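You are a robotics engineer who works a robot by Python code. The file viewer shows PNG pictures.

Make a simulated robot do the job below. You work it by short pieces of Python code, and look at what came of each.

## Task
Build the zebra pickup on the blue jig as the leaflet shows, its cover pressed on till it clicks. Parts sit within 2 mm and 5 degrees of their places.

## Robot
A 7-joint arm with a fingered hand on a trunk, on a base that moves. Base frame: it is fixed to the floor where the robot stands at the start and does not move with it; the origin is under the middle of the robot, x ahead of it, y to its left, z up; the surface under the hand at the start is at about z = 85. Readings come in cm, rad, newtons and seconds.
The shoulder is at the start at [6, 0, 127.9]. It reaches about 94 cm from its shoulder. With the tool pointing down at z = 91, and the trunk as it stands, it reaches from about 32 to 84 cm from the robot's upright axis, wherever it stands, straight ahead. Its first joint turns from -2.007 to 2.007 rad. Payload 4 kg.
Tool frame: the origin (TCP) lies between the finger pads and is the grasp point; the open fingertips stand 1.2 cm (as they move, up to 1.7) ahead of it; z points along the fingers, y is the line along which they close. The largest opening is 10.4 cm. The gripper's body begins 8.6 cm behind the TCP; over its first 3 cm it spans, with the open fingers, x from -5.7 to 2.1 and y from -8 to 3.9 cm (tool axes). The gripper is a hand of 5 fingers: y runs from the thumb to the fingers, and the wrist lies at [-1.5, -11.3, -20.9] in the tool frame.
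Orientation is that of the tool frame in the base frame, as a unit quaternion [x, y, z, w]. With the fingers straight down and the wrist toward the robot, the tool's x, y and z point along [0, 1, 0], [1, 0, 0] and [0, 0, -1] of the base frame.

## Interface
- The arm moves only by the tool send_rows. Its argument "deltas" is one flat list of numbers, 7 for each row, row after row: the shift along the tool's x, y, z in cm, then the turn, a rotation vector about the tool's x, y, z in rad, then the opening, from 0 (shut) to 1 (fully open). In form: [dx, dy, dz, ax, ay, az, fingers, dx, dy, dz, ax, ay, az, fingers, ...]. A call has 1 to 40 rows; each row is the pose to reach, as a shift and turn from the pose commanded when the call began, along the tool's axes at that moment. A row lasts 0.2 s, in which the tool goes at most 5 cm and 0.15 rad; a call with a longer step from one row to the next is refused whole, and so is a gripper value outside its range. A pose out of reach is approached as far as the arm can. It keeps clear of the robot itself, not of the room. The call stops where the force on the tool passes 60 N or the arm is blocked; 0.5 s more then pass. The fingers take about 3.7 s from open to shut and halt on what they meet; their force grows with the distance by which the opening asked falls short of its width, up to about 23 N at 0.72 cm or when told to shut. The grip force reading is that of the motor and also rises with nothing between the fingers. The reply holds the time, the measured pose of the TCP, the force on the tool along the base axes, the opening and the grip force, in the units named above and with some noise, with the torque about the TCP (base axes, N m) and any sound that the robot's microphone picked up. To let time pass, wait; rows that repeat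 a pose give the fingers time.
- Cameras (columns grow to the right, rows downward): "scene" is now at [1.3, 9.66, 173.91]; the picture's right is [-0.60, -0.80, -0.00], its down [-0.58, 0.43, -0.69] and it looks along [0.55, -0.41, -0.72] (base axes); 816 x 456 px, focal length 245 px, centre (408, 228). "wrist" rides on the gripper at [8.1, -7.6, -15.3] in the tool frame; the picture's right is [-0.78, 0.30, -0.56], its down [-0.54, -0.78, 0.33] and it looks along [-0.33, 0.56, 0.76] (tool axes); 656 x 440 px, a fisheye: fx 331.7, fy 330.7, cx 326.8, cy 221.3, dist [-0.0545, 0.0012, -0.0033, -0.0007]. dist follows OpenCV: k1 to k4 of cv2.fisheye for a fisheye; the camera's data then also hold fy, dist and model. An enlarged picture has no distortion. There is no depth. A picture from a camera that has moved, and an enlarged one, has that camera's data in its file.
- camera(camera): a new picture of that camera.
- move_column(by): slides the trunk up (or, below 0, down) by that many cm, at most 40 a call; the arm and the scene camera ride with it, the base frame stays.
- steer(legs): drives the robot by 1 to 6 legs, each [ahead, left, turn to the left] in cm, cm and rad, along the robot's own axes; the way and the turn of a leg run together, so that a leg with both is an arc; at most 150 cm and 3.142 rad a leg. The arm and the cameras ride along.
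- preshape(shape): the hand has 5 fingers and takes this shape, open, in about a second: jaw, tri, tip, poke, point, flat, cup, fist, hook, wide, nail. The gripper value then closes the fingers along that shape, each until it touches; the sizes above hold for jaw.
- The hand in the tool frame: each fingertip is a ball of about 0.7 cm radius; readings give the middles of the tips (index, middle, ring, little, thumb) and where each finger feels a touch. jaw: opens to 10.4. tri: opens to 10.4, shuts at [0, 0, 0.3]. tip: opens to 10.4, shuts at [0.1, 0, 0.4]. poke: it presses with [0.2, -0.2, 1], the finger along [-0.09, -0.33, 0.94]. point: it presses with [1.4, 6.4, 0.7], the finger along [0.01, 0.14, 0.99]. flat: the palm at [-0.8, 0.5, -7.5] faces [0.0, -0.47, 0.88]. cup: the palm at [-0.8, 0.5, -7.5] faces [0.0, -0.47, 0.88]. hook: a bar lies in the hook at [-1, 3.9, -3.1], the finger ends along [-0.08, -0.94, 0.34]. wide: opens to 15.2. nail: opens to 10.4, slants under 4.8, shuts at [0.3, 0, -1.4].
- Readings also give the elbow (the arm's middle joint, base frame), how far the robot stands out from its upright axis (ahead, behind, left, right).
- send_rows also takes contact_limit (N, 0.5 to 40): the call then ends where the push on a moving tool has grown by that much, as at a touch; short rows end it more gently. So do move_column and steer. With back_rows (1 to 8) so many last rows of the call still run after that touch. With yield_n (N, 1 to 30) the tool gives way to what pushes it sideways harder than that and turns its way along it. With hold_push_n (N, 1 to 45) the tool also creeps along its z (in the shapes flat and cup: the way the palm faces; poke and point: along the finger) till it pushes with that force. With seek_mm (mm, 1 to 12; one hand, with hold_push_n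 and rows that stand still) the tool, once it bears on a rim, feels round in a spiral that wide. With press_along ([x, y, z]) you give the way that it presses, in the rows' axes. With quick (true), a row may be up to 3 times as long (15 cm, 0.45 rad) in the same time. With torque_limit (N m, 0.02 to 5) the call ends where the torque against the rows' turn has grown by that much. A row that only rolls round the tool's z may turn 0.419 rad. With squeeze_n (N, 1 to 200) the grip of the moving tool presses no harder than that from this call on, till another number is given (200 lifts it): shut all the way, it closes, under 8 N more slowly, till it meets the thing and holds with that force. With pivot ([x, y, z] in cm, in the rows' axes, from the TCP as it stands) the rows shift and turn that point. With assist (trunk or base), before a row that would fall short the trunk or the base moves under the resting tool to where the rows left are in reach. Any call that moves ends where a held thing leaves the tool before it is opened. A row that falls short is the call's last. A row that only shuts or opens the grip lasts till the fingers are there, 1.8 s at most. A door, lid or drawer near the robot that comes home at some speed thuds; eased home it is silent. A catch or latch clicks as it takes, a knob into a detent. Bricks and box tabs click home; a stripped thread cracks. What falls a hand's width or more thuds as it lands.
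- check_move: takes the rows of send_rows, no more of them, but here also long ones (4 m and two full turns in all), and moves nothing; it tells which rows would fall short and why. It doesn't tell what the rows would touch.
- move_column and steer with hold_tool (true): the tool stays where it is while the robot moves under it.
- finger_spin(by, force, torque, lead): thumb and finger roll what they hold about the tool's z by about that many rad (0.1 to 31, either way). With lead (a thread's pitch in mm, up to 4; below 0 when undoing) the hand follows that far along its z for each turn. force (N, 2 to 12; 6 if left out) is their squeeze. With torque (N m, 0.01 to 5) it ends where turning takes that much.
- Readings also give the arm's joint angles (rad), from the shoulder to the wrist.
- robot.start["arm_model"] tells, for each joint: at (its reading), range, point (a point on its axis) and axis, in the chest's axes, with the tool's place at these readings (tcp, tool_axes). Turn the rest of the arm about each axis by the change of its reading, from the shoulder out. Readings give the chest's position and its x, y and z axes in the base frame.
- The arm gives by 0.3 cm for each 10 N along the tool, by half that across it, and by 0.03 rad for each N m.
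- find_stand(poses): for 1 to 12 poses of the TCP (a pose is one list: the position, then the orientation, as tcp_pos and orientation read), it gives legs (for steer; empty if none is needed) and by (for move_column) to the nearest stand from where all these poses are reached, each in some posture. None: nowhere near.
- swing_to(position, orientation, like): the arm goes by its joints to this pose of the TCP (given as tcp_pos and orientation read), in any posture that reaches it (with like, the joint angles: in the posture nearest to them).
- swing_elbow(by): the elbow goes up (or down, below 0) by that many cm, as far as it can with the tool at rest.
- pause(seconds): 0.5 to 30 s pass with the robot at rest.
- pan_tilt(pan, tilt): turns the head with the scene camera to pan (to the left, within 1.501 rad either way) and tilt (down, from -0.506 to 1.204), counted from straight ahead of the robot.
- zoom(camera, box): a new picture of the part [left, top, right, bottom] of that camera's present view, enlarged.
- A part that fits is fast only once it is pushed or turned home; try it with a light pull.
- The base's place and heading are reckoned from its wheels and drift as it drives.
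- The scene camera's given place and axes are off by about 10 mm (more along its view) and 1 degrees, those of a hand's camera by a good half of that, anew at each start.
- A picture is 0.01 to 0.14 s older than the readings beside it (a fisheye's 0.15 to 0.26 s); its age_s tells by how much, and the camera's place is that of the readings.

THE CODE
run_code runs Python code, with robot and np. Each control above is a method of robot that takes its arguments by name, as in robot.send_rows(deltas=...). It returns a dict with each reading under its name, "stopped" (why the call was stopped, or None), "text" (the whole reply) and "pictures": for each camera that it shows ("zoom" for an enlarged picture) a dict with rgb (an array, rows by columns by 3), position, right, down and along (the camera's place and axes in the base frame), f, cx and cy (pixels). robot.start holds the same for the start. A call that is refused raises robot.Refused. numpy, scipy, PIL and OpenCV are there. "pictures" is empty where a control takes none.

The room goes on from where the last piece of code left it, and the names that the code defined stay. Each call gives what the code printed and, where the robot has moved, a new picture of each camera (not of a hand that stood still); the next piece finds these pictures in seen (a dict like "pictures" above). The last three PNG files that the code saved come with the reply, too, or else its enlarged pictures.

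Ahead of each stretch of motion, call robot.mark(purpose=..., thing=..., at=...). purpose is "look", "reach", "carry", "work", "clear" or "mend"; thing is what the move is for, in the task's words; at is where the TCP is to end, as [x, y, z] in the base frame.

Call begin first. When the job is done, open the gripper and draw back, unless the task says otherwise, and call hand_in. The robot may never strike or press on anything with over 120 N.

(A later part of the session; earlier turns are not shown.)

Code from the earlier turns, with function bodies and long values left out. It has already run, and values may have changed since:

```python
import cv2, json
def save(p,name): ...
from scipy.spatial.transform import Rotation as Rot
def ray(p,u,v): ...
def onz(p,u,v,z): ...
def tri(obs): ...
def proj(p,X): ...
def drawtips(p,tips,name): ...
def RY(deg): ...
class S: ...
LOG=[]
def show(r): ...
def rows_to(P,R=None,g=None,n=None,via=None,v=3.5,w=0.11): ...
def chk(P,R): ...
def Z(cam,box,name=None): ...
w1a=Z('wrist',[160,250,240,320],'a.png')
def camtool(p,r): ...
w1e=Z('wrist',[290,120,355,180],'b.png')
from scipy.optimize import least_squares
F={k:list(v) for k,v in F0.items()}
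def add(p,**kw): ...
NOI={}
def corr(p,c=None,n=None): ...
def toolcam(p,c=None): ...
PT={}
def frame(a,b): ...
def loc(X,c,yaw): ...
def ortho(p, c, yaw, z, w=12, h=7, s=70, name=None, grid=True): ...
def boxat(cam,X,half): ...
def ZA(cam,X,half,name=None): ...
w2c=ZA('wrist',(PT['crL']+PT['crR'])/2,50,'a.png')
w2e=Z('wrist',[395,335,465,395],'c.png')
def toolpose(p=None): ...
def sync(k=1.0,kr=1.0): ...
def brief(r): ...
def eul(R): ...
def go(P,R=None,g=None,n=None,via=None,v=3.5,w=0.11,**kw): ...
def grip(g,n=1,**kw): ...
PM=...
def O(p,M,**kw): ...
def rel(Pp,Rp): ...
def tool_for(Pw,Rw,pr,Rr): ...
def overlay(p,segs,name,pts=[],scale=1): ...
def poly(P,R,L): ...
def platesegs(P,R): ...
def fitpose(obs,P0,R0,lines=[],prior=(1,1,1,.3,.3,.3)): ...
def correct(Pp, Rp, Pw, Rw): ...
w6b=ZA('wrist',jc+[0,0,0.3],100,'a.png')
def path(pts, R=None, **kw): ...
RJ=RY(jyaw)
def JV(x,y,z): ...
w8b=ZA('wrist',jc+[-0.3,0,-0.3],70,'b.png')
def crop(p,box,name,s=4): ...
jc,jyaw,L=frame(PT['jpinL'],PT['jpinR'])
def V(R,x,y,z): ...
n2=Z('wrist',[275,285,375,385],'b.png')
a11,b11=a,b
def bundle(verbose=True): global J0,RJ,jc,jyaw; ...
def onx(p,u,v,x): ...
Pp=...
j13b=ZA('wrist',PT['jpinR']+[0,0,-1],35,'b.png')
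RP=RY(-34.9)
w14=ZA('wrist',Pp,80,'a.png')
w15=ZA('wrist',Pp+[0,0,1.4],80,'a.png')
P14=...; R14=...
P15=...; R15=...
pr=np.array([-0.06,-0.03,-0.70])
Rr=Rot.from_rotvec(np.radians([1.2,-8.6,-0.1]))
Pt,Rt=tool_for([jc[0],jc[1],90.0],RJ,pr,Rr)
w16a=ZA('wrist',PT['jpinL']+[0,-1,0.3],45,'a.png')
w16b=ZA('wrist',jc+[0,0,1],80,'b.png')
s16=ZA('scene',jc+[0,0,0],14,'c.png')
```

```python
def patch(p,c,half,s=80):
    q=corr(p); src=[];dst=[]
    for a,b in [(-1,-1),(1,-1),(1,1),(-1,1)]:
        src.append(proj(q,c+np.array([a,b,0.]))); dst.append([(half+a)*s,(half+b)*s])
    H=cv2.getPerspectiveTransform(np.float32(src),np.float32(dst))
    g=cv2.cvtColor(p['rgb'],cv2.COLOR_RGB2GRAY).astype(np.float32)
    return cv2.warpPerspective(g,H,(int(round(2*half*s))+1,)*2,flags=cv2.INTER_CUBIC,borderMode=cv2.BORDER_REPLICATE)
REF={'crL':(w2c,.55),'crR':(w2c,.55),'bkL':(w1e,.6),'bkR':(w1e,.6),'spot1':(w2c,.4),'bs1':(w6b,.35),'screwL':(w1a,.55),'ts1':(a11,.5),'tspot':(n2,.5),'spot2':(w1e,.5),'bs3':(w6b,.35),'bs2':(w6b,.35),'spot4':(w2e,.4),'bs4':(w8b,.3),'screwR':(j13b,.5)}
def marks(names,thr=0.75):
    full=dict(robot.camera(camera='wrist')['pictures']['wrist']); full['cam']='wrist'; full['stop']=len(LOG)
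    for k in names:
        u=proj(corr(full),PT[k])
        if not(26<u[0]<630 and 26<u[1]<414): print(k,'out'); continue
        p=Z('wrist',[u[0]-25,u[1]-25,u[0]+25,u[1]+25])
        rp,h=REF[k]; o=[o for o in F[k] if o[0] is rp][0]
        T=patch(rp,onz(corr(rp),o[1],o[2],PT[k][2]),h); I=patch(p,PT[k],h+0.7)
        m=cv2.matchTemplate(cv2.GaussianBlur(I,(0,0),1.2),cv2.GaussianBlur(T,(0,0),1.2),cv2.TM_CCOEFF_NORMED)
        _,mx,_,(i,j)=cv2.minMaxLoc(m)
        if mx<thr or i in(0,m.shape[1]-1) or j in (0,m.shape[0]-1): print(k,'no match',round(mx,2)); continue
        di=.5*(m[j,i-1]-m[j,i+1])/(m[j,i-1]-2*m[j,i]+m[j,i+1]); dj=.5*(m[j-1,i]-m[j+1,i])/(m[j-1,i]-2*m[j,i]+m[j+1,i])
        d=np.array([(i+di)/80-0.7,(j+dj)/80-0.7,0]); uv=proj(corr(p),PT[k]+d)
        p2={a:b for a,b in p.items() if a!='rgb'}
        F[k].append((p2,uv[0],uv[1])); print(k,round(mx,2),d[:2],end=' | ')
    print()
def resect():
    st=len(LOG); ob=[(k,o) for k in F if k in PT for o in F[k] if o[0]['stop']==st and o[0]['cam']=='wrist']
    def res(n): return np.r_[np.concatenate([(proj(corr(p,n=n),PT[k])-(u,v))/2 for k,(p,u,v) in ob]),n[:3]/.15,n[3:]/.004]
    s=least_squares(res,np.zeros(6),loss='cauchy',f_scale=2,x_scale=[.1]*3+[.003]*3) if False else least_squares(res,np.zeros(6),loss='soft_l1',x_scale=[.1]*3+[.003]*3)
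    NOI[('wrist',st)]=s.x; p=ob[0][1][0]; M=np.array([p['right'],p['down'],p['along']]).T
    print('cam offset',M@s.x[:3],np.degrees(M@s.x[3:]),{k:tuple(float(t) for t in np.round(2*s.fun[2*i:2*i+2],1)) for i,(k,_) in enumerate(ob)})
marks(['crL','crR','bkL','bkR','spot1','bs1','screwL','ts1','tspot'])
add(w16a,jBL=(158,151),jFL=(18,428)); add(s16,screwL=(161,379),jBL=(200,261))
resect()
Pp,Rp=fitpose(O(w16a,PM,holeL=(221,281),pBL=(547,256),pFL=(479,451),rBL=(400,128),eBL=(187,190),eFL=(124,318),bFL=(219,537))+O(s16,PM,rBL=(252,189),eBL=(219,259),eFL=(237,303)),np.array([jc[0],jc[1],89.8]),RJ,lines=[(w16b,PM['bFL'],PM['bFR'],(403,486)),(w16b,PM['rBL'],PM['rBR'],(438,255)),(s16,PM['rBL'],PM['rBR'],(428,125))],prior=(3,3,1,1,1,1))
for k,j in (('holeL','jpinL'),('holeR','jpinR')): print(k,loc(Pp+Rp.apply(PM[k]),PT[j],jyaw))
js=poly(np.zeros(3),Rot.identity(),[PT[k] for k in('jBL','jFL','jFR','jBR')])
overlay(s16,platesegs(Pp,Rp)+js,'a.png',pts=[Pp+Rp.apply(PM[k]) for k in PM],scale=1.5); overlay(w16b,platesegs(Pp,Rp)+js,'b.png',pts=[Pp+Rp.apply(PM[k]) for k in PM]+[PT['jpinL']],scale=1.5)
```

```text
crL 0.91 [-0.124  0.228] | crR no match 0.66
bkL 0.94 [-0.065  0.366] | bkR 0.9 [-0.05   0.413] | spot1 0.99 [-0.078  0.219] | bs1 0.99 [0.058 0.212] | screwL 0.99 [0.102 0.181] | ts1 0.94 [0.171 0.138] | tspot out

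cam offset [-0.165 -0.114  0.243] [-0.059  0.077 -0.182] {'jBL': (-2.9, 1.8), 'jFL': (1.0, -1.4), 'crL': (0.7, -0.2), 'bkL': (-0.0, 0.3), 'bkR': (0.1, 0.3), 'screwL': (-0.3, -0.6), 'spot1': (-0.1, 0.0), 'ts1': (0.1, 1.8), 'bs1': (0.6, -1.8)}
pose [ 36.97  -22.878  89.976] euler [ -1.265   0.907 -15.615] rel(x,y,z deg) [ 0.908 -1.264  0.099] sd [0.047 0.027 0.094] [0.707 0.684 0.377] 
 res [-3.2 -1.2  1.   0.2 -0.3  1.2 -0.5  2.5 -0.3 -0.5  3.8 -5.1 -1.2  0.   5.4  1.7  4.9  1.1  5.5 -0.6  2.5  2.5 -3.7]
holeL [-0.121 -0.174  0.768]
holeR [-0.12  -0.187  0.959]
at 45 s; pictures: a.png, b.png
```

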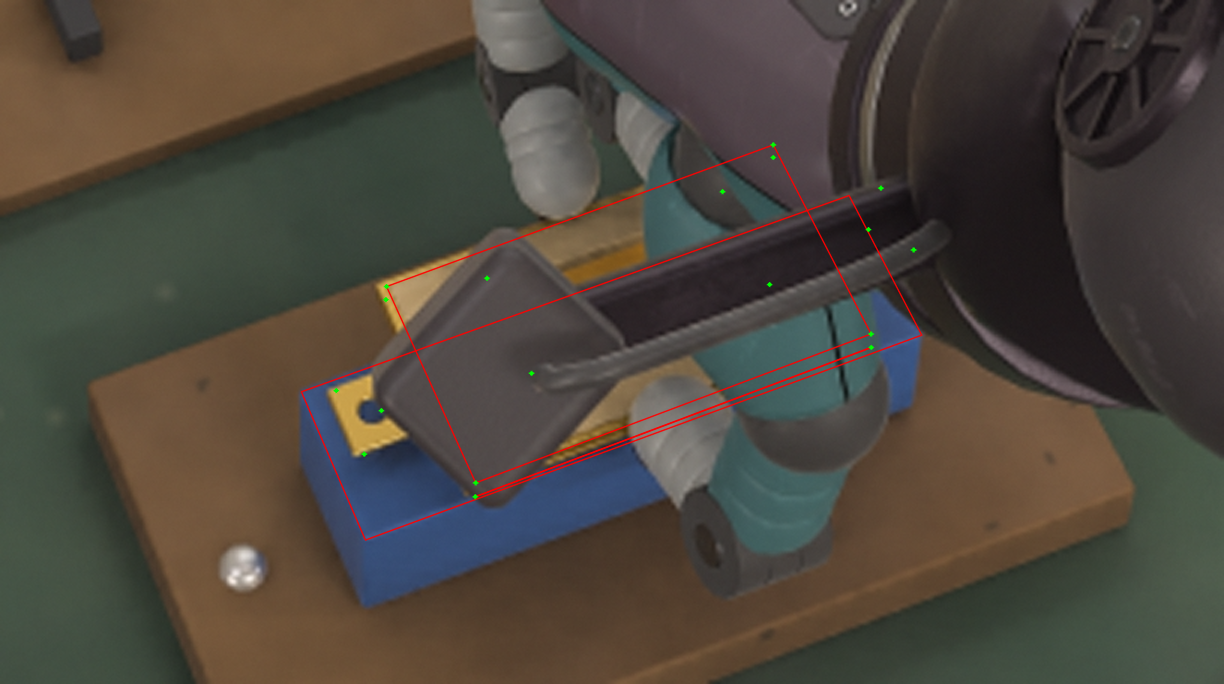

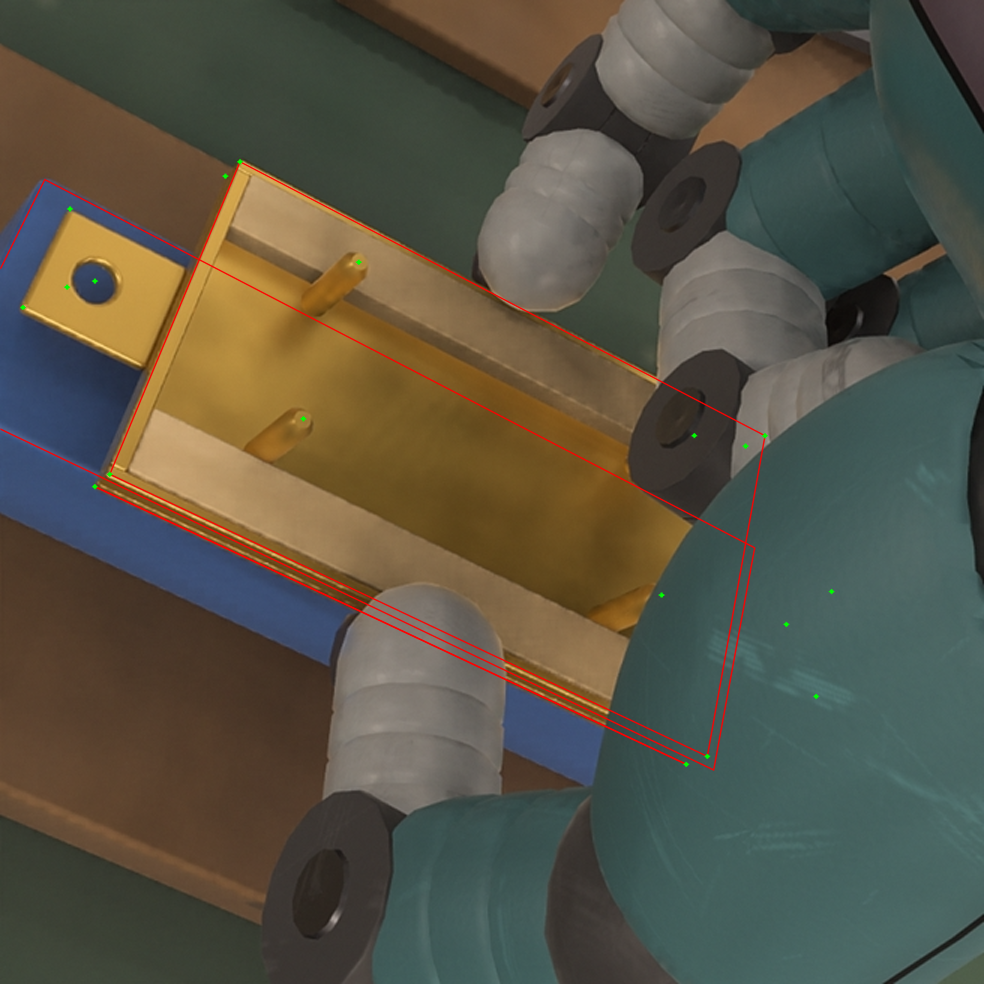

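```python
print(s16['age_s'],w16a['age_s'],toolpose()[0])
brief(robot.pause(seconds=0.5)); print(toolpose()[0],eul(toolpose()[1]))
marks(['crL','bkL','bkR','spot1','bs1','screwL','ts1']); resect()
w17a=ZA('wrist',PT['jpinL']+[0,-1,0.3],45,'a.png')
w17b=ZA('wrist',jc+[0,0,1],80,'b.png')
s17=ZA('scene',jc+[0,0,0],14,'c.png')
```

```text
0.026 0.229 [ 37.248 -22.586  89.098]
t: 45.5; tcp_pos: [37.29, -22.72, 89.16]; ft_force: [-0.2, 0.0, -1.6]; mean force: [-0.38, 0.67, -0.59]; wrist_torque: [-0.02, 0.03, -0.01]; opening: 3.2; finger_force: 5.1; fingertips: [[0.23, 2.36, -1.39], [-0.87, -0.23, -5.76], [-2.52, -0.54, -6.43], [-3.68, -0.6, -6.9], [0.23, -2.53, -1.53]]; touch: [[-0.32, 1.81, -0.76], -, -, -, [-0.21, -1.94, -0.9]]
[ 37.228 -22.597  89.099] [  8.244  -1.231 -15.719]
crL 0.92 [0.026 0.141] | bkL 0.94 [-0.    0.15] | bkR 0.89 [-0.013  0.163] | spot1 0.99 [0.031 0.132] | bs1 0.98 [-0.01   0.138] | screwL 0.99 [0.009 0.126] | ts1 0.93 [0.034 0.129] | 
cam offset [ 0.013 -0.092  0.068] [-0.094  0.13  -0.018] {'crL': (0.7, 0.2), 'bkL': (-0.1, 0.1), 'bkR': (-0.1, -0.1), 'screwL': (-0.8, -0.4), 'spot1': (-0.3, 0.3), 'ts1': (0.3, 1.1), 'bs1': (0.4, -1.6)}
at 46 s; pictures: scene, wrist, a.png, b.png, c.png
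```

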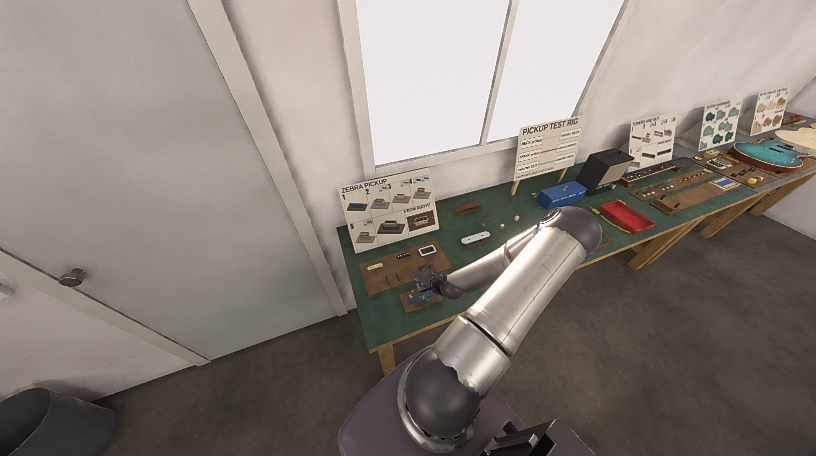

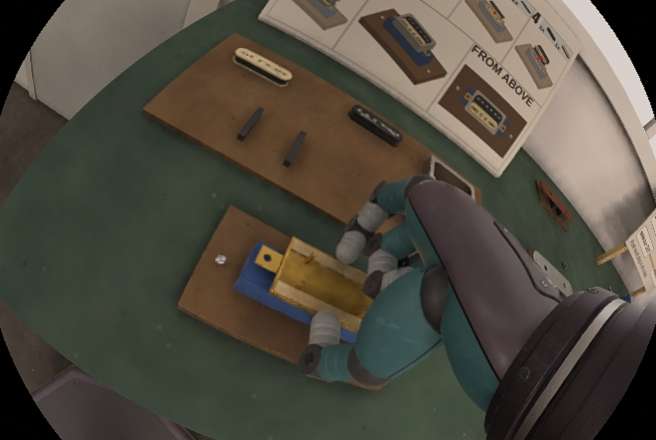

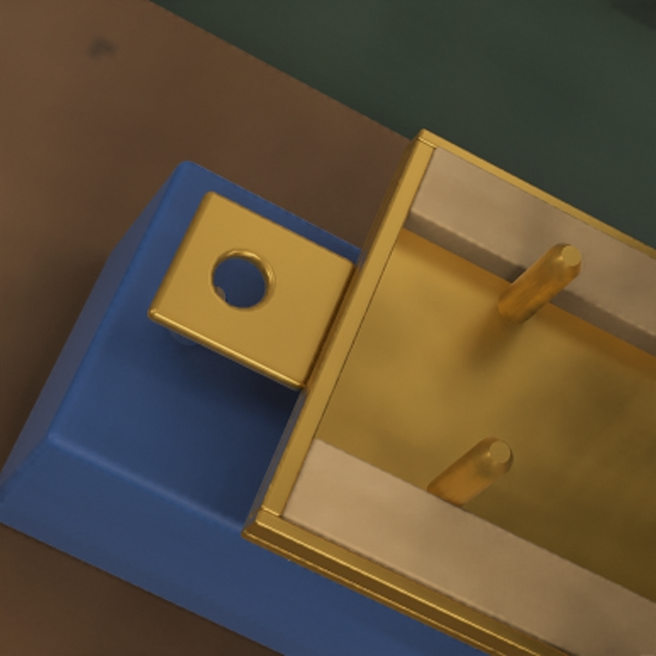

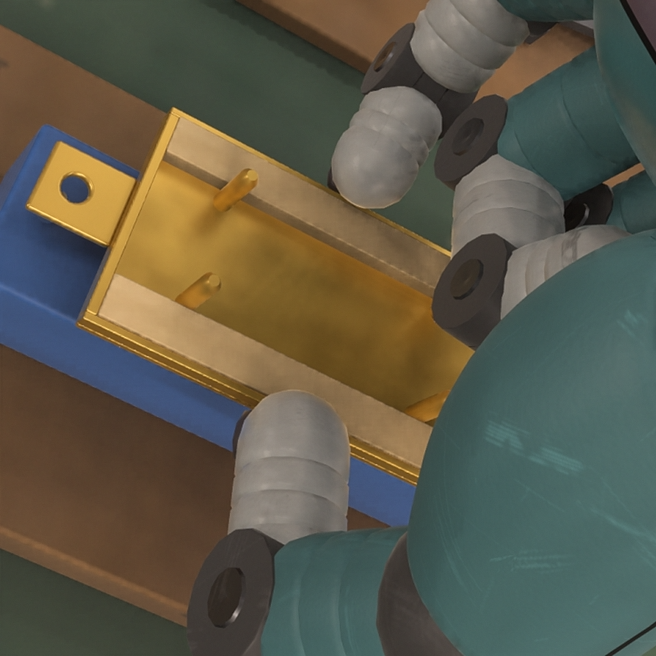

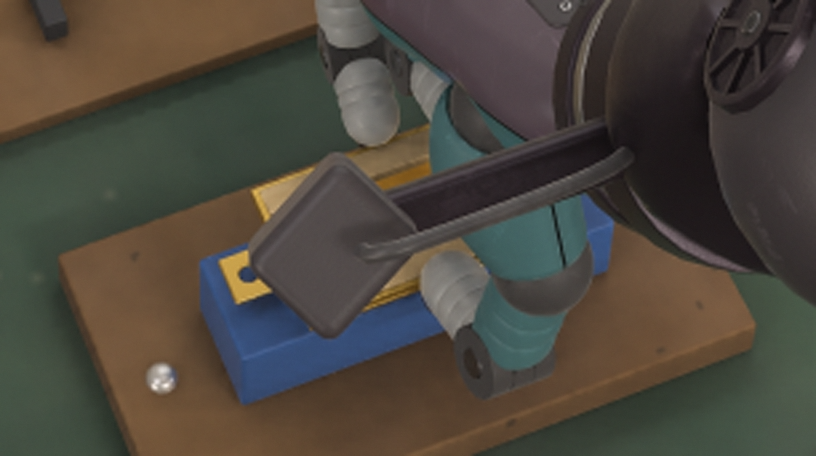

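```python
add(w17a,jBL=(187,159),jFL=(47,438)); add(s17,screwL=(161,378),jBL=(200,261)); resect()
Pp,Rp=fitpose(O(w17a,PM,holeL=(243,280),pBL=(569,255),pFL=(501,450),rBL=(422,127),eBL=(209,189),eFL=(146,317),bFL=(241,536))+O(s17,PM,rBL=(252,189),eBL=(219,259),eFL=(237,303)),np.array([jc[0],jc[1],89.8]),RJ,lines=[(w17b,PM['bFL'],PM['bFR'],(415,487)),(w17b,PM['rBL'],PM['rBR'],(451,256)),(s17,PM['rBL'],PM['rBR'],(428,125))],prior=(3,3,1,1,1,1))
for k,j in (('holeL','jpinL'),('holeR','jpinR')): print(k,loc(Pp+Rp.apply(PM[k]),PT[j],jyaw))
print(proj(corr(w17a),PT['jpinL']),proj(corr(s17),PT['screwL']),proj(corr(s17),PT['jBL']))
pr,Rr=rel(Pp,Rp); print(pr,np.degrees(Rr.as_rotvec()))
overlay(w17b,platesegs(Pp,Rp)+js+[(Pp+Rp.apply(PM[k]),Pp+Rp.apply([PM[k][0],PM[k][1],0])) for k in('pBL','pFL','pFR','pBR')],'b.png',pts=[Pp+Rp.apply(PM[k]) for k in PM]+[PT['jpinL']],scale=2)
```

```text
cam offset [-0.    -0.085  0.039] [-0.108  0.079 -0.023] {'jBL': (-2.1, 1.5), 'jFL': (0.5, -0.8), 'crL': (0.6, 0.1), 'bkL': (-0.1, 0.2), 'bkR': (-0.0, -0.0), 'screwL': (-0.3, -0.8), 'spot1': (-0.3, 0.2), 'ts1': (0.3, 1.4), 'bs1': (1.0, -2.0)}
pose [ 37.1   -22.838  89.846] euler [ -1.504   1.194 -15.66 ] rel(x,y,z deg) [ 1.196 -1.502  0.138] sd [0.041 0.025 0.088] [0.586 0.621 0.305] 
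 res [-2.9 -0.8  1.3  0.4 -0.   0.9 -0.1  3.6  0.1  0.1  3.9 -5.  -1.2  0.2 -0.1  2.  -0.5  1.2  0.  -0.7  1.5  2.5 -1.4]
holeL [-0.048 -0.057  0.62 ]
holeR [-0.046 -0.075  0.847]
[213.274 296.854] [161.411 378.385] [199.95  260.902]
[-0.156 -0.042 -0.779] [ 2.427 -9.747  0.083]
at 46 s; pictures: b.png
```

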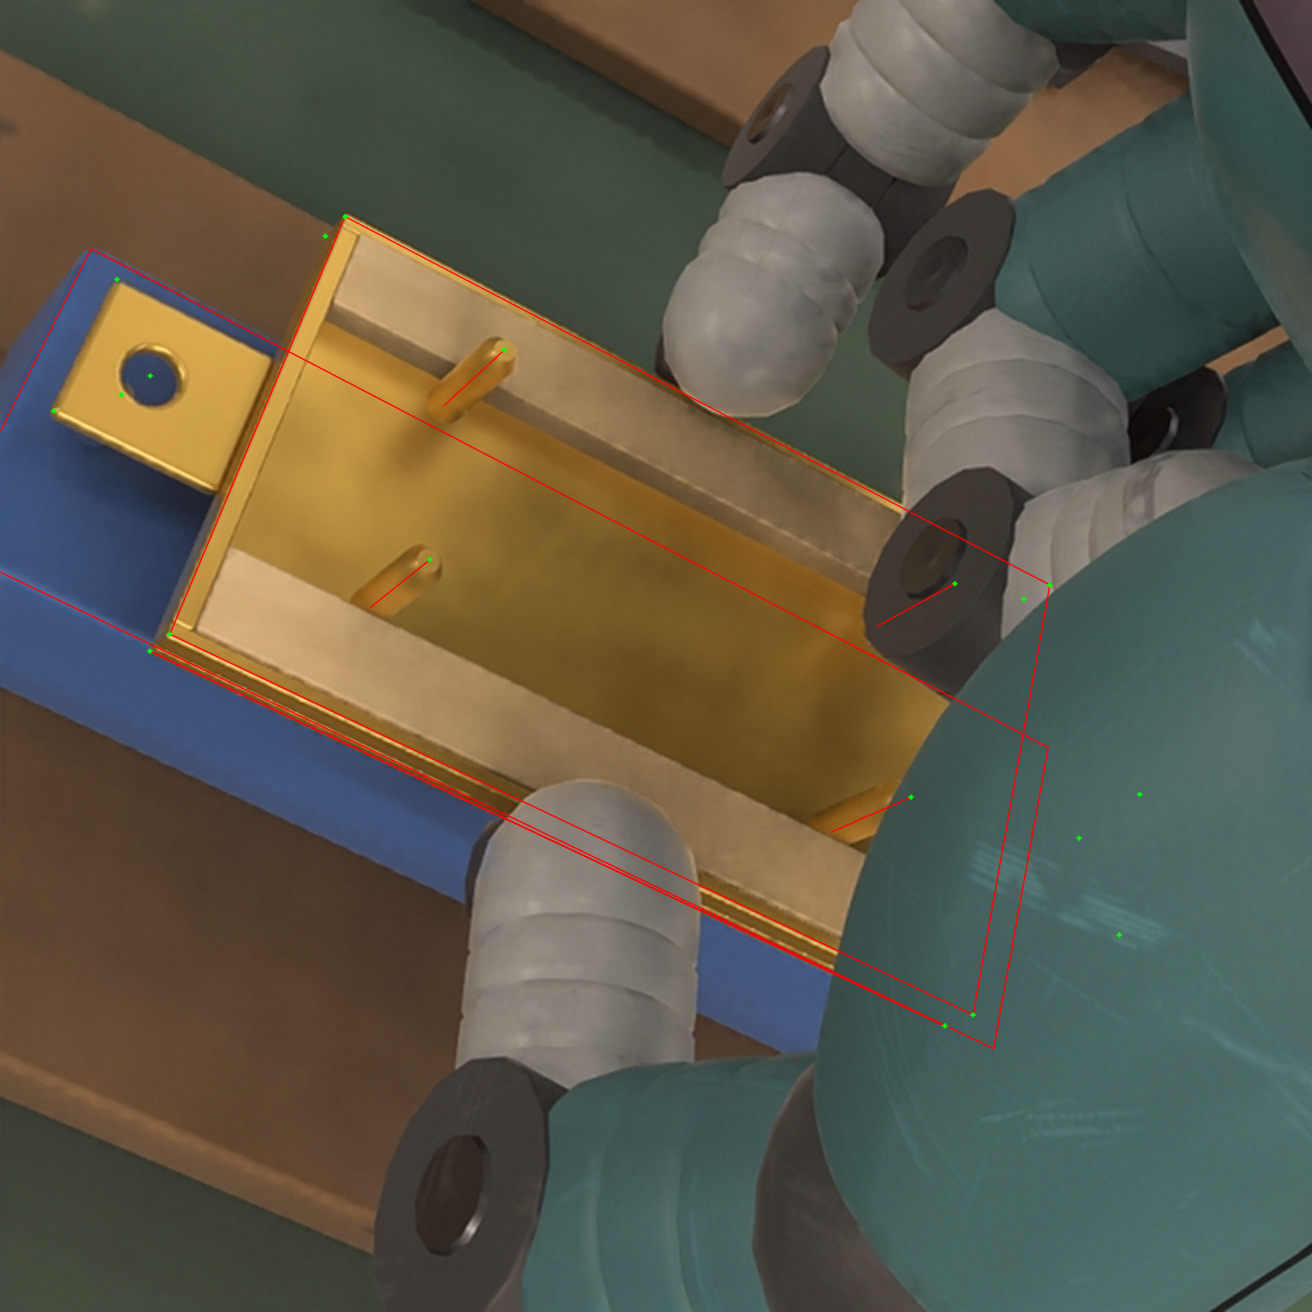

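```python
def go(P,R=None,g=None,n=None,via=None,v=3.5,w=0.11,settle=0,**kw):
    rows,P,R,g=rows_to(P,R,g,n,via,v,w)
    rows+=rows[-7:]*settle
    r=robot.send_rows(deltas=rows,**kw)
    S.P,S.R,S.g=P,R,g
    brief(r); Pm,Rm=toolpose()
    print('  cmd',S.P,'is',Pm,'err',Pm-S.P,'euler',eul(Rm),'stopped',r['stopped'])
    if r['stopped']: S.P=Pm
    return r
Pb,Rb=toolpose()
Rn=RJ*Rot.from_rotvec(np.radians([-0.5,0.8,0]))*RJ.inv()*S.R
r=go(S.P+JV(0.06,0.065,-0.47),Rn,n=4,settle=2,contact_limit=2.5)
Pt,Rt=toolpose(); print('moved',loc(Pt,Pb,jyaw))
Pp=Pt+Rt.apply(pr); Rp=Rt*Rr
for k,j in (('holeL','jpinL'),('holeR','jpinR')): print(k,loc(Pp+Rp.apply(PM[k]),PT[j],jyaw))
w18a=ZA('wrist',PT['jpinL']+[0,-1,0.0],45,'a.png'); s18=ZA('scene',jc+[0,0,0],14,'c.png')
```

```text
t: 46.9; tcp_pos: [37.31, -22.7, 88.9]; ft_force: [0.5, 0.4, 0.5]; mean force: [-0.13, -0.35, -0.53]; wrist_torque: [-0.01, 0.0, 0.02]; opening: 3.2; finger_force: 4.8; fingertips: [[0.23, 2.36, -1.39], [-0.87, -0.23, -5.76], [-2.52, -0.54, -6.43], [-3.68, -0.6, -6.9], [0.23, -2.53, -1.53]]; touch: [[-0.27, 1.82, -0.88], -, -, -, [-0.2, -1.88, -0.81]]; joints allow a turn about the tool's z of: [6.283, -3.491]
  cmd [ 37.342 -22.623  88.848] is [ 37.447 -22.587  88.738] err [ 0.105  0.037 -0.109] euler [  9.176  -1.457 -15.616] stopped None
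moved [ 0.068  0.209 -0.36 ]
holeL [0.009 0.14  0.323]
holeR [0.008 0.14  0.414]
at 47 s; pictures: scene, wrist, a.png, c.png
```

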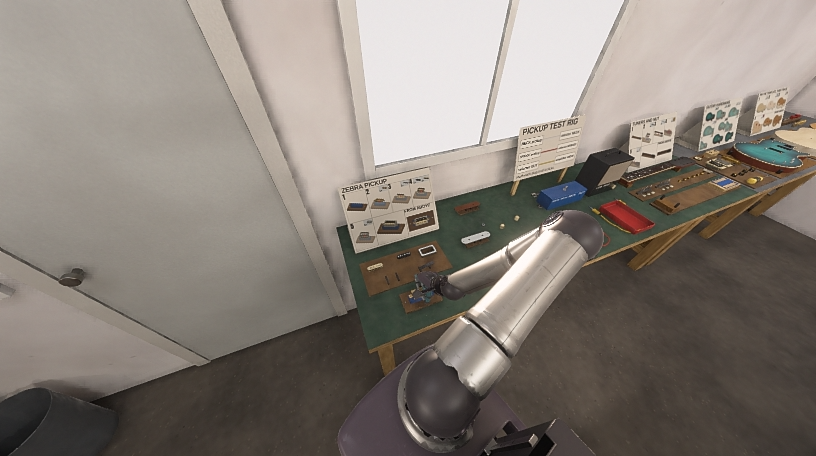

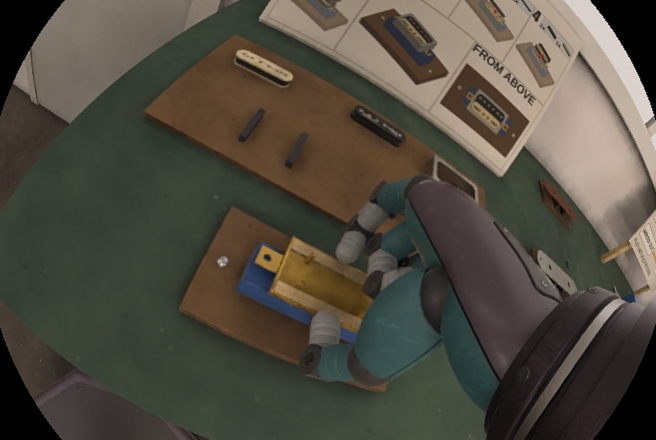

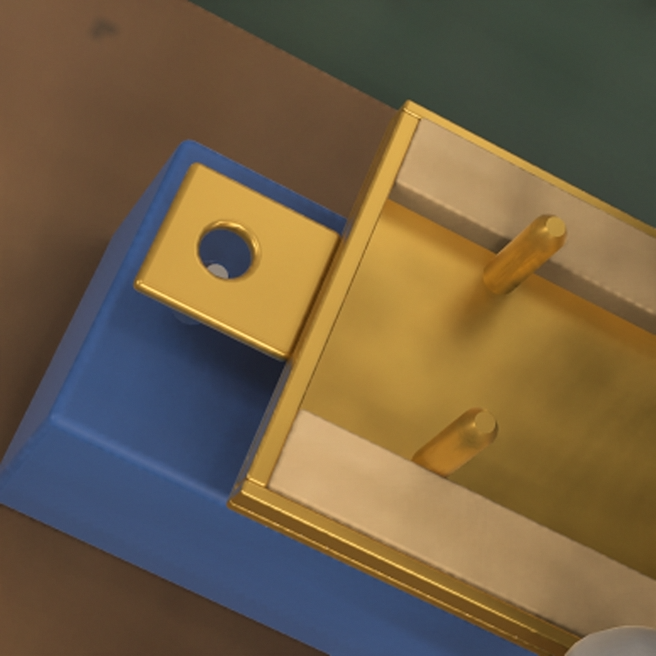

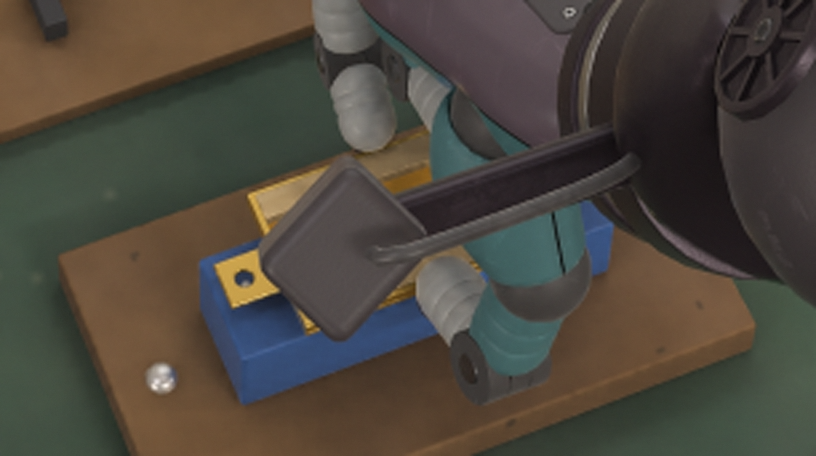

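```python
def holes():
    Pt,Rt=toolpose(); Pp=Pt+Rt.apply(pr); Rp=Rt*Rr
    e=np.array([loc(Pp+Rp.apply(PM[k]),PT[j],jyaw) for k,j in (('holeL','jpinL'),('holeR','jpinR'))]); print('  holes',e[0],e[1]); return e
r=go(S.P+JV(0,-0.13,-0.08),n=2,contact_limit=2.5); e=holes()
if np.linalg.norm(e[:,:2],axis=1).max()<0.09:
    m=e.mean(0)
    r=go(S.P+JV(-m[0]*.6,-m[1]*.6,-0.5),n=4,settle=1,contact_limit=2); e=holes()
w19a=ZA('wrist',PT['jpinL']+[0,-1,0.0],45,'a.png'); s19=ZA('scene',jc+[0,0,0],14,'c.png')
```

```text
t: 47.6; tcp_pos: [37.34, -22.63, 88.74]; ft_force: [0.3, -0.3, -0.8]; wrist_torque: [-0.03, 0.0, 0.0]; opening: 3.2; finger_force: 4.9; fingertips: [[0.23, 2.36, -1.39], [-0.87, -0.23, -5.76], [-2.52, -0.54, -6.43], [-3.68, -0.6, -6.9], [0.23, -2.53, -1.53]]; touch: [[-0.32, 1.84, -0.81], -, -, -, [-0.22, -1.91, -0.79]]; joints allow a turn about the tool's z of: [6.283, -3.491]
  cmd [ 37.217 -22.589  88.768] is [ 37.263 -22.598  88.693] err [ 0.046 -0.01  -0.074] euler [  9.214  -1.305 -15.739] stopped None
  holes [-0.052 -0.024  0.281] [-0.052 -0.042  0.366]
t: 48.7; tcp_pos: [37.25, -22.51, 88.2]; ft_force: [0.8, -1.0, 0.5]; wrist_torque: [-0.01, 0.01, -0.02]; opening: 3.2; finger_force: 5.1; fingertips: [[0.23, 2.36, -1.39], [-0.87, -0.23, -5.76], [-2.52, -0.54, -6.43], [-3.68, -0.6, -6.9], [0.23, -2.53, -1.53]]; touch: [[-0.13, 1.77, -0.82], -, -, -, [-0.31, -1.93, -0.88]]; joints allow a turn about the tool's z of: [6.283, -3.491]
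  cmd [ 37.244 -22.564  88.268] is [ 37.206 -22.582  88.336] err [-0.038 -0.018  0.069] euler [  9.081  -1.45  -15.702] stopped None
  holes [-0.049 -0.087 -0.085] [-0.05 -0.1   0.02]
at 49 s; pictures: scene, wrist, a.png, c.png
```

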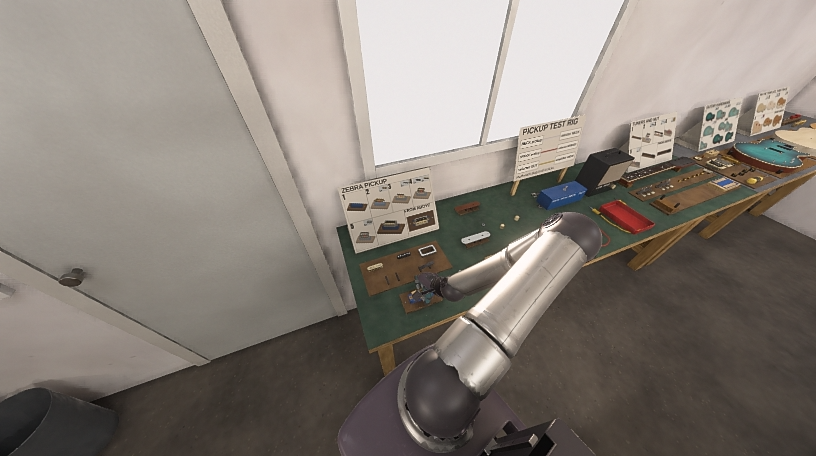

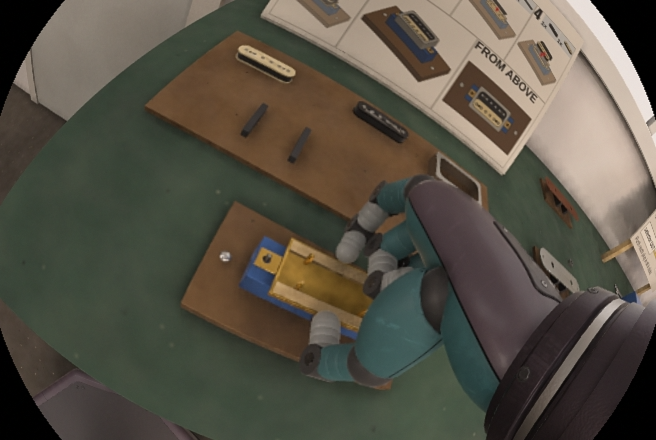

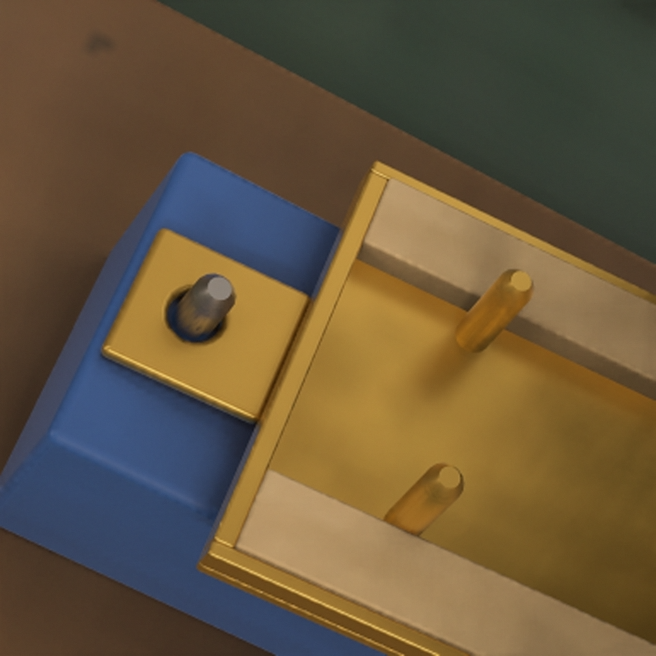

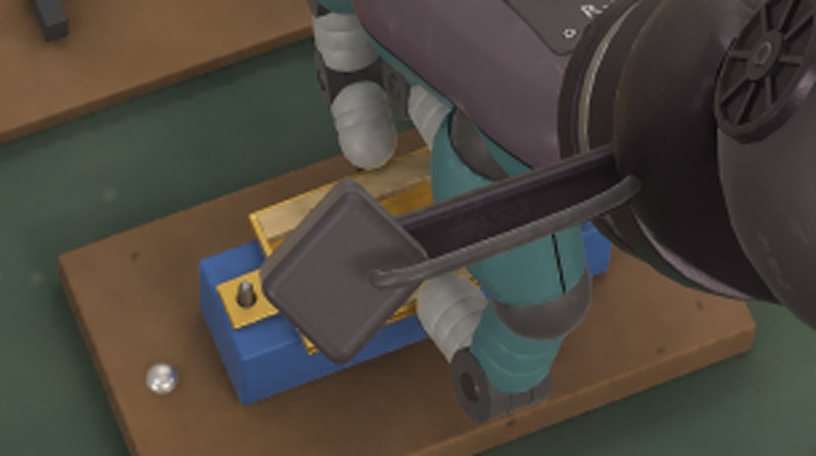

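```python
marks(['crL','bkL','bkR','spot1','bs1','screwL','ts1']); add(w19a,jBL=(188,150),jFL=(48,440),jpinL=(220,287)); resect()
w19b=ZA('wrist',jc+[0,0,0.2],80,'b.png')
Pp,Rp=fitpose(O(w19a,PM,holeL=(197,314),pBL=(521,280),pFL=(451,474),rBL=(376,160),eBL=(163,227),eFL=(100,351),bFL=(195,567))+O(s19,PM,rBL=(250,213),eBL=(215,286),eFL=(233,329),bFL=(310,355)),np.array([jc[0],jc[1],89.1]),RJ,lines=[(s19,PM['rBL'],PM['rBR'],(428,148)),(w19a,PM['rBL'],PM['rBR'],(655,298))],prior=(3,3,1,1,1,1))
for k,j in (('holeL','jpinL'),('holeR','jpinR')): print(k,loc(Pp+Rp.apply(PM[k]),PT[j],jyaw))
print(rel(Pp,Rp)[0],np.degrees(rel(Pp,Rp)[1].as_rotvec()))
overlay(w19b,platesegs(Pp,Rp)+js+[(Pp+Rp.apply(PM[k]),Pp+Rp.apply([PM[k][0],PM[k][1],0])) for k in('pBL','pFL','pFR','pBR')],'c.png',pts=[Pp+Rp.apply(PM[k]) for k in PM]+[PT['jpinL']],scale=2)
```

```text
crL 0.9 [0.006 0.022] | bkL 0.92 [0.013 0.028] | bkR 0.86 [0.007 0.038] | spot1 0.99 [0.013 0.012] | bs1 0.98 [-0.004  0.005] | screwL 0.99 [ 0.012 -0.002] | ts1 0.94 [0.033 0.   ] | 
cam offset [-0.019  0.014  0.025] [-0.026  0.024 -0.042] {'jpinL': (-1.0, 1.7), 'jBL': (-0.6, 1.7), 'jFL': (1.4, -5.6), 'crL': (0.5, 0.2), 'bkL': (0.0, 0.2), 'bkR': (0.2, -0.0), 'screwL': (-0.5, -1.0), 'spot1': (-0.3, 0.1), 'ts1': (0.2, 1.4), 'bs1': (0.2, -2.1)}
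pose [ 37.05  -22.709  89.093] euler [ -4.463   1.468 -16.006] rel(x,y,z deg) [ 1.487 -4.456  0.443] sd [0.04  0.025 0.083] [0.462 0.527 0.28 ] 
 res [-3.1  0.2  0.2 -0.1 -0.6  0.5  0.1  3.5 -0.6 -0.6  2.8 -2.9  0.2  1.2 -0.8  2.   1.2 -1.   1.3 -1.9 -2.4 -1.1  3.9  0.1]
holeL [ 0.051 -0.121 -0.347]
holeR [ 0.075 -0.177  0.307]
[-0.043 -0.097 -0.776] [  2.91  -13.541   0.423]
at 49 s; pictures: b.png, c.png
```

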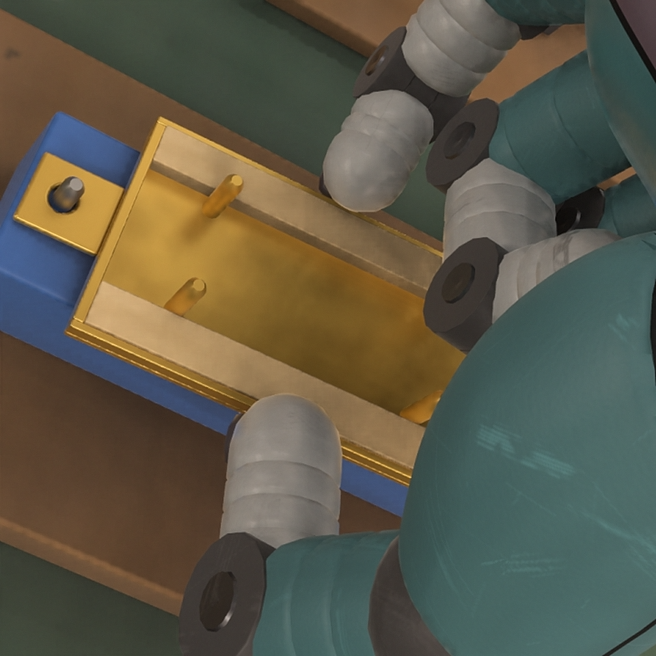

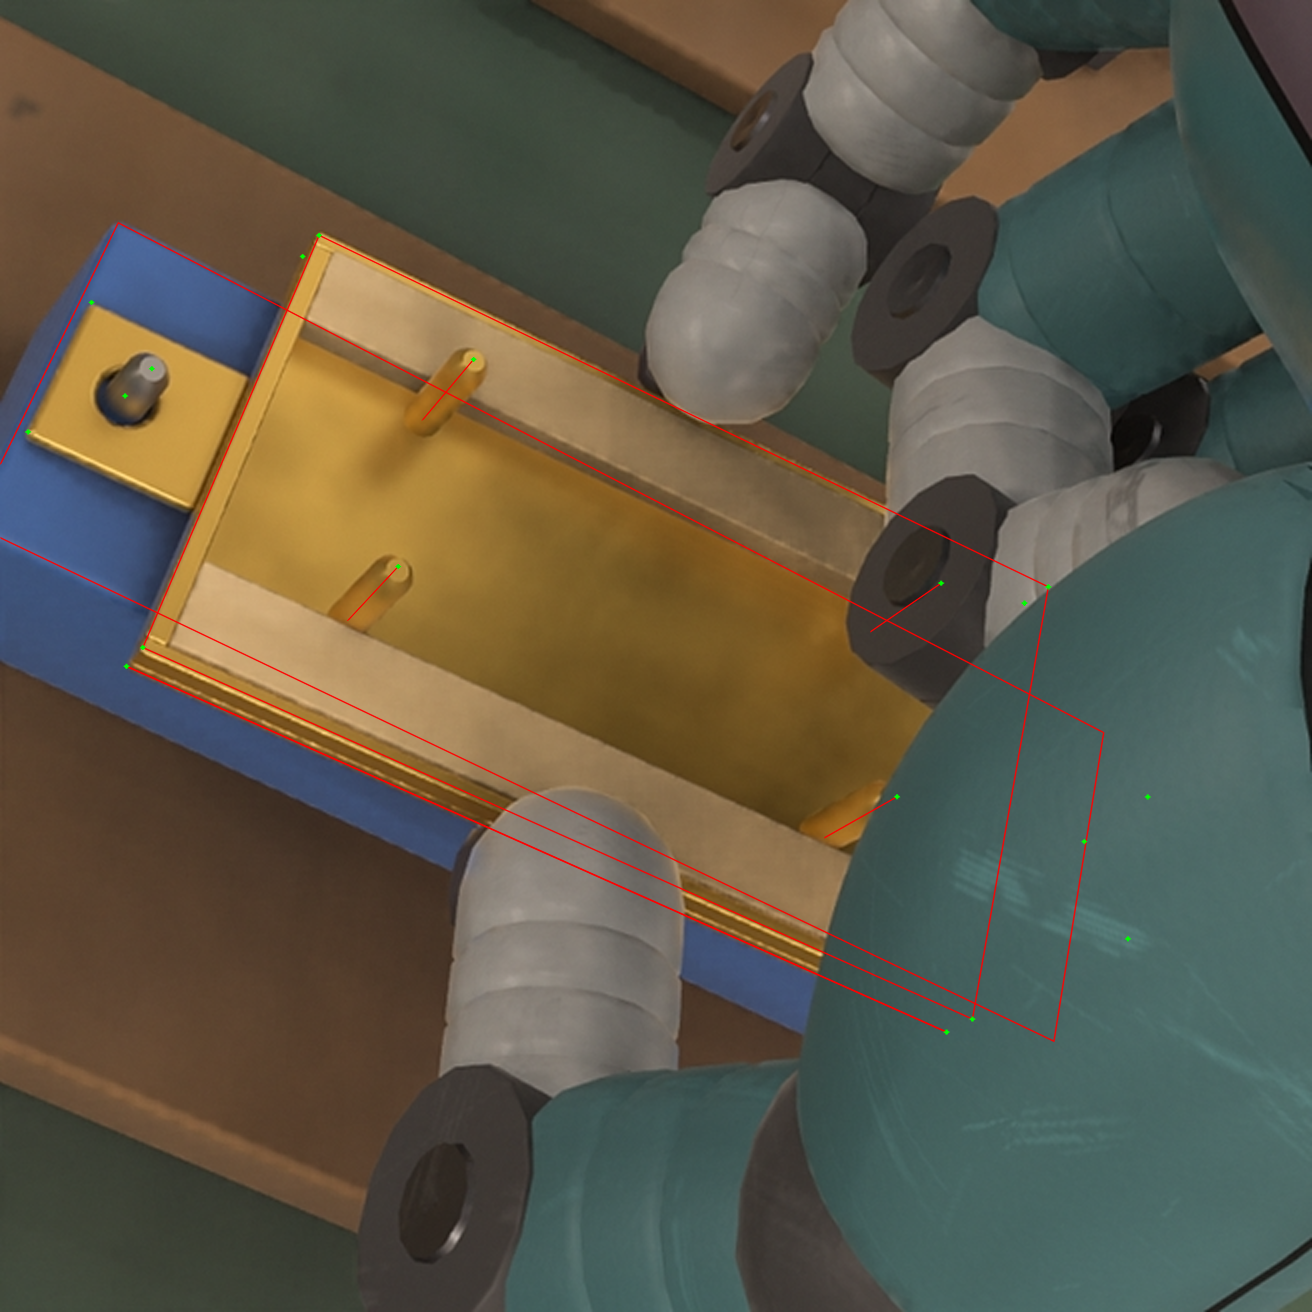

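```python
pr,Rr=rel(Pp,Rp)
Rn=RJ*Rot.from_rotvec(np.radians([0,1.5,-0.45]))*RJ.inv()*S.R
r=go(S.P+JV(-0.02,0.085,0),Rn,n=3,settle=2,contact_limit=2.5); e=holes()
w20a=ZA('wrist',PT['jpinL']+[0,-1,0.0],45,'a.png'); w20b=ZA('wrist',jc+[0,0,0.2],80,'b.png'); s20=ZA('scene',jc+[0,0,0],14,'c.png')
```

```text
t: 49.9; tcp_pos: [37.32, -22.63, 88.13]; ft_force: [1.2, -0.1, -1.0]; mean force: [0.99, -0.02, -0.05]; wrist_torque: [0.0, 0.01, 0.01]; opening: 3.14; finger_force: 5.1; fingertips: [[0.18, 2.21, -1.34], [-0.87, -0.23, -5.76], [-2.52, -0.54, -6.43], [-3.68, -0.6, -6.9], [0.21, -2.49, -1.38]]; touch: [[-0.18, 1.79, -0.81], -, -, -, [-0.09, -1.82, -0.72]]; joints allow a turn about the tool's z of: [6.283, -3.491]
  cmd [ 37.321 -22.606  88.268] is [ 37.208 -22.577  88.102] err [-0.113  0.028 -0.166] euler [ 10.76   -1.877 -14.976] stopped None
  holes [ 0.04  -0.178 -0.466] [ 0.049 -0.126 -0.055]
at 50 s; pictures: scene, wrist, a.png, b.png, c.png
```

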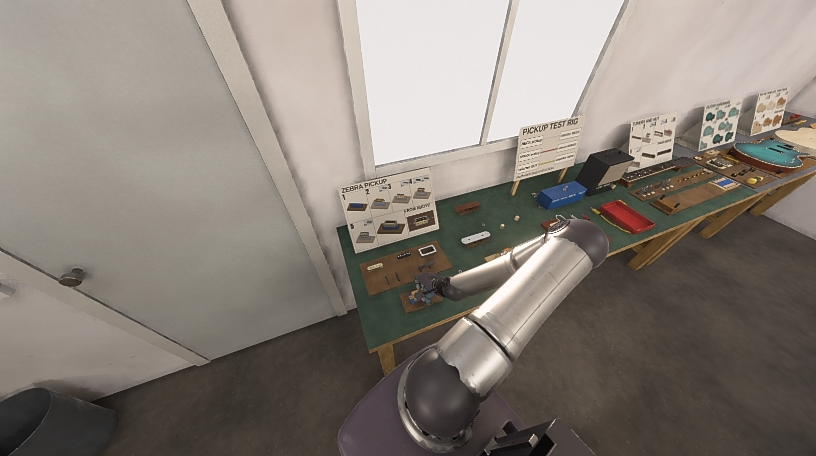

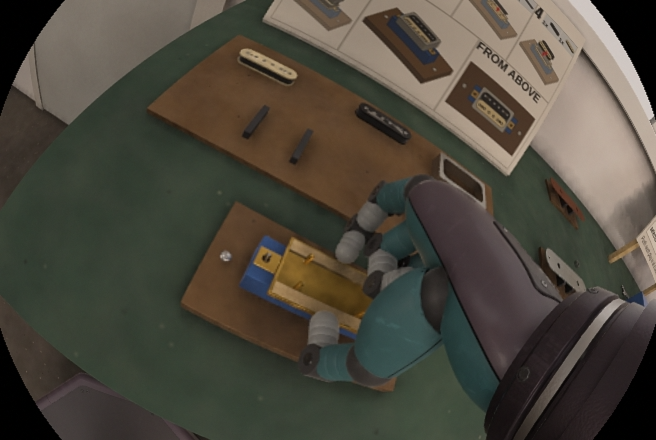

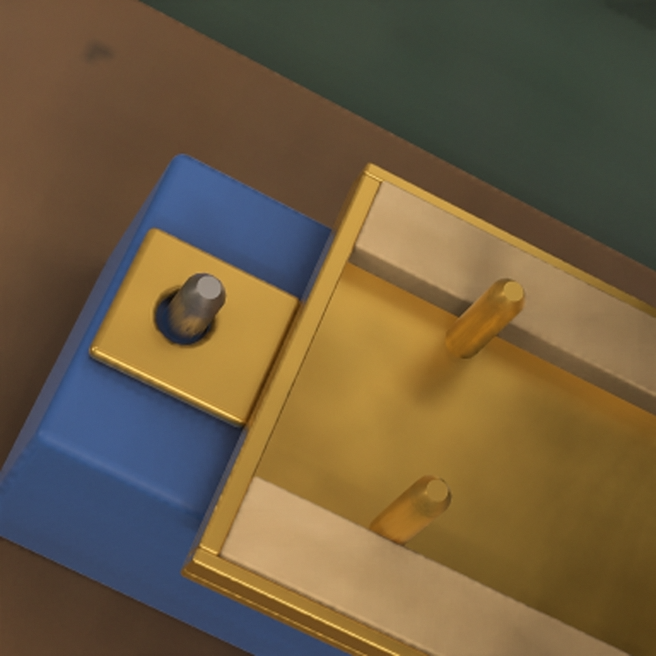

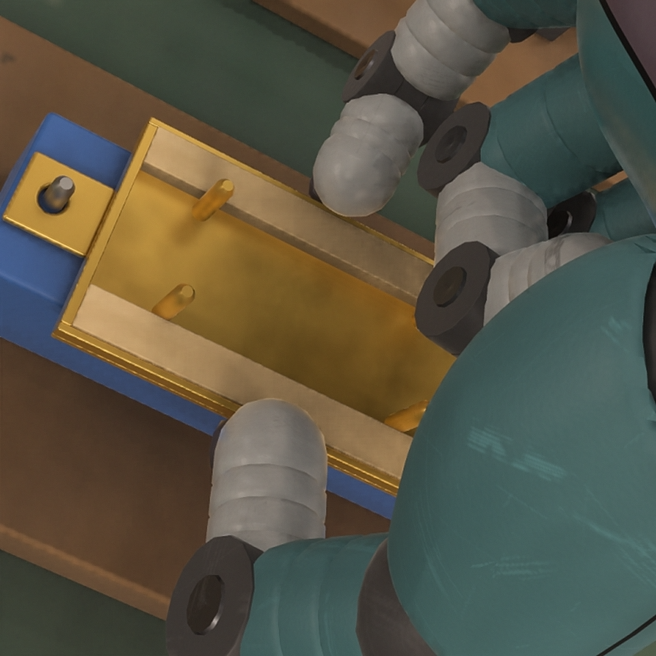

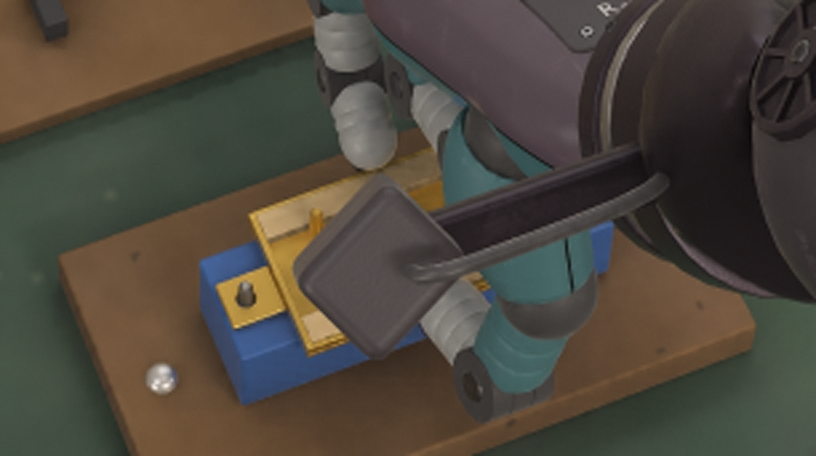

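```python
r=go(S.P+JV(0,0.1,0.0),n=2,settle=2,contact_limit=2.5); e=holes()
w21a=ZA('wrist',PT['jpinL']+[0,-1,0.0],45,'a.png'); w21b=ZA('wrist',jc+[0,0,0.2],80,'b.png'); s21=ZA('scene',jc+[0,0,0],14,'c.png')
```

```text
t: 50.9; tcp_pos: [37.35, -22.7, 88.28]; ft_force: [0.1, -0.3, -0.9]; mean force: [0.57, 0.38, -0.65]; wrist_torque: [-0.01, -0.05, 0.01]; opening: 3.1; finger_force: 4.7; fingertips: [[0.18, 2.21, -1.34], [-0.87, -0.23, -5.76], [-2.52, -0.54, -6.43], [-3.68, -0.6, -6.9], [0.21, -2.49, -1.38]]; touch: [[-0.2, 1.72, -0.8], -, -, -, [-0.11, -2.03, -0.7]]; joints allow a turn about the tool's z of: [6.283, -3.491]
  cmd [ 37.417 -22.633  88.268] is [ 37.352 -22.723  88.22 ] err [-0.065 -0.091 -0.047] euler [ 10.763  -1.941 -15.167] stopped None
  holes [-0.062  0.013 -0.347] [-0.053  0.037  0.063]
at 51 s; pictures: scene, wrist, a.png, b.png, c.png
```

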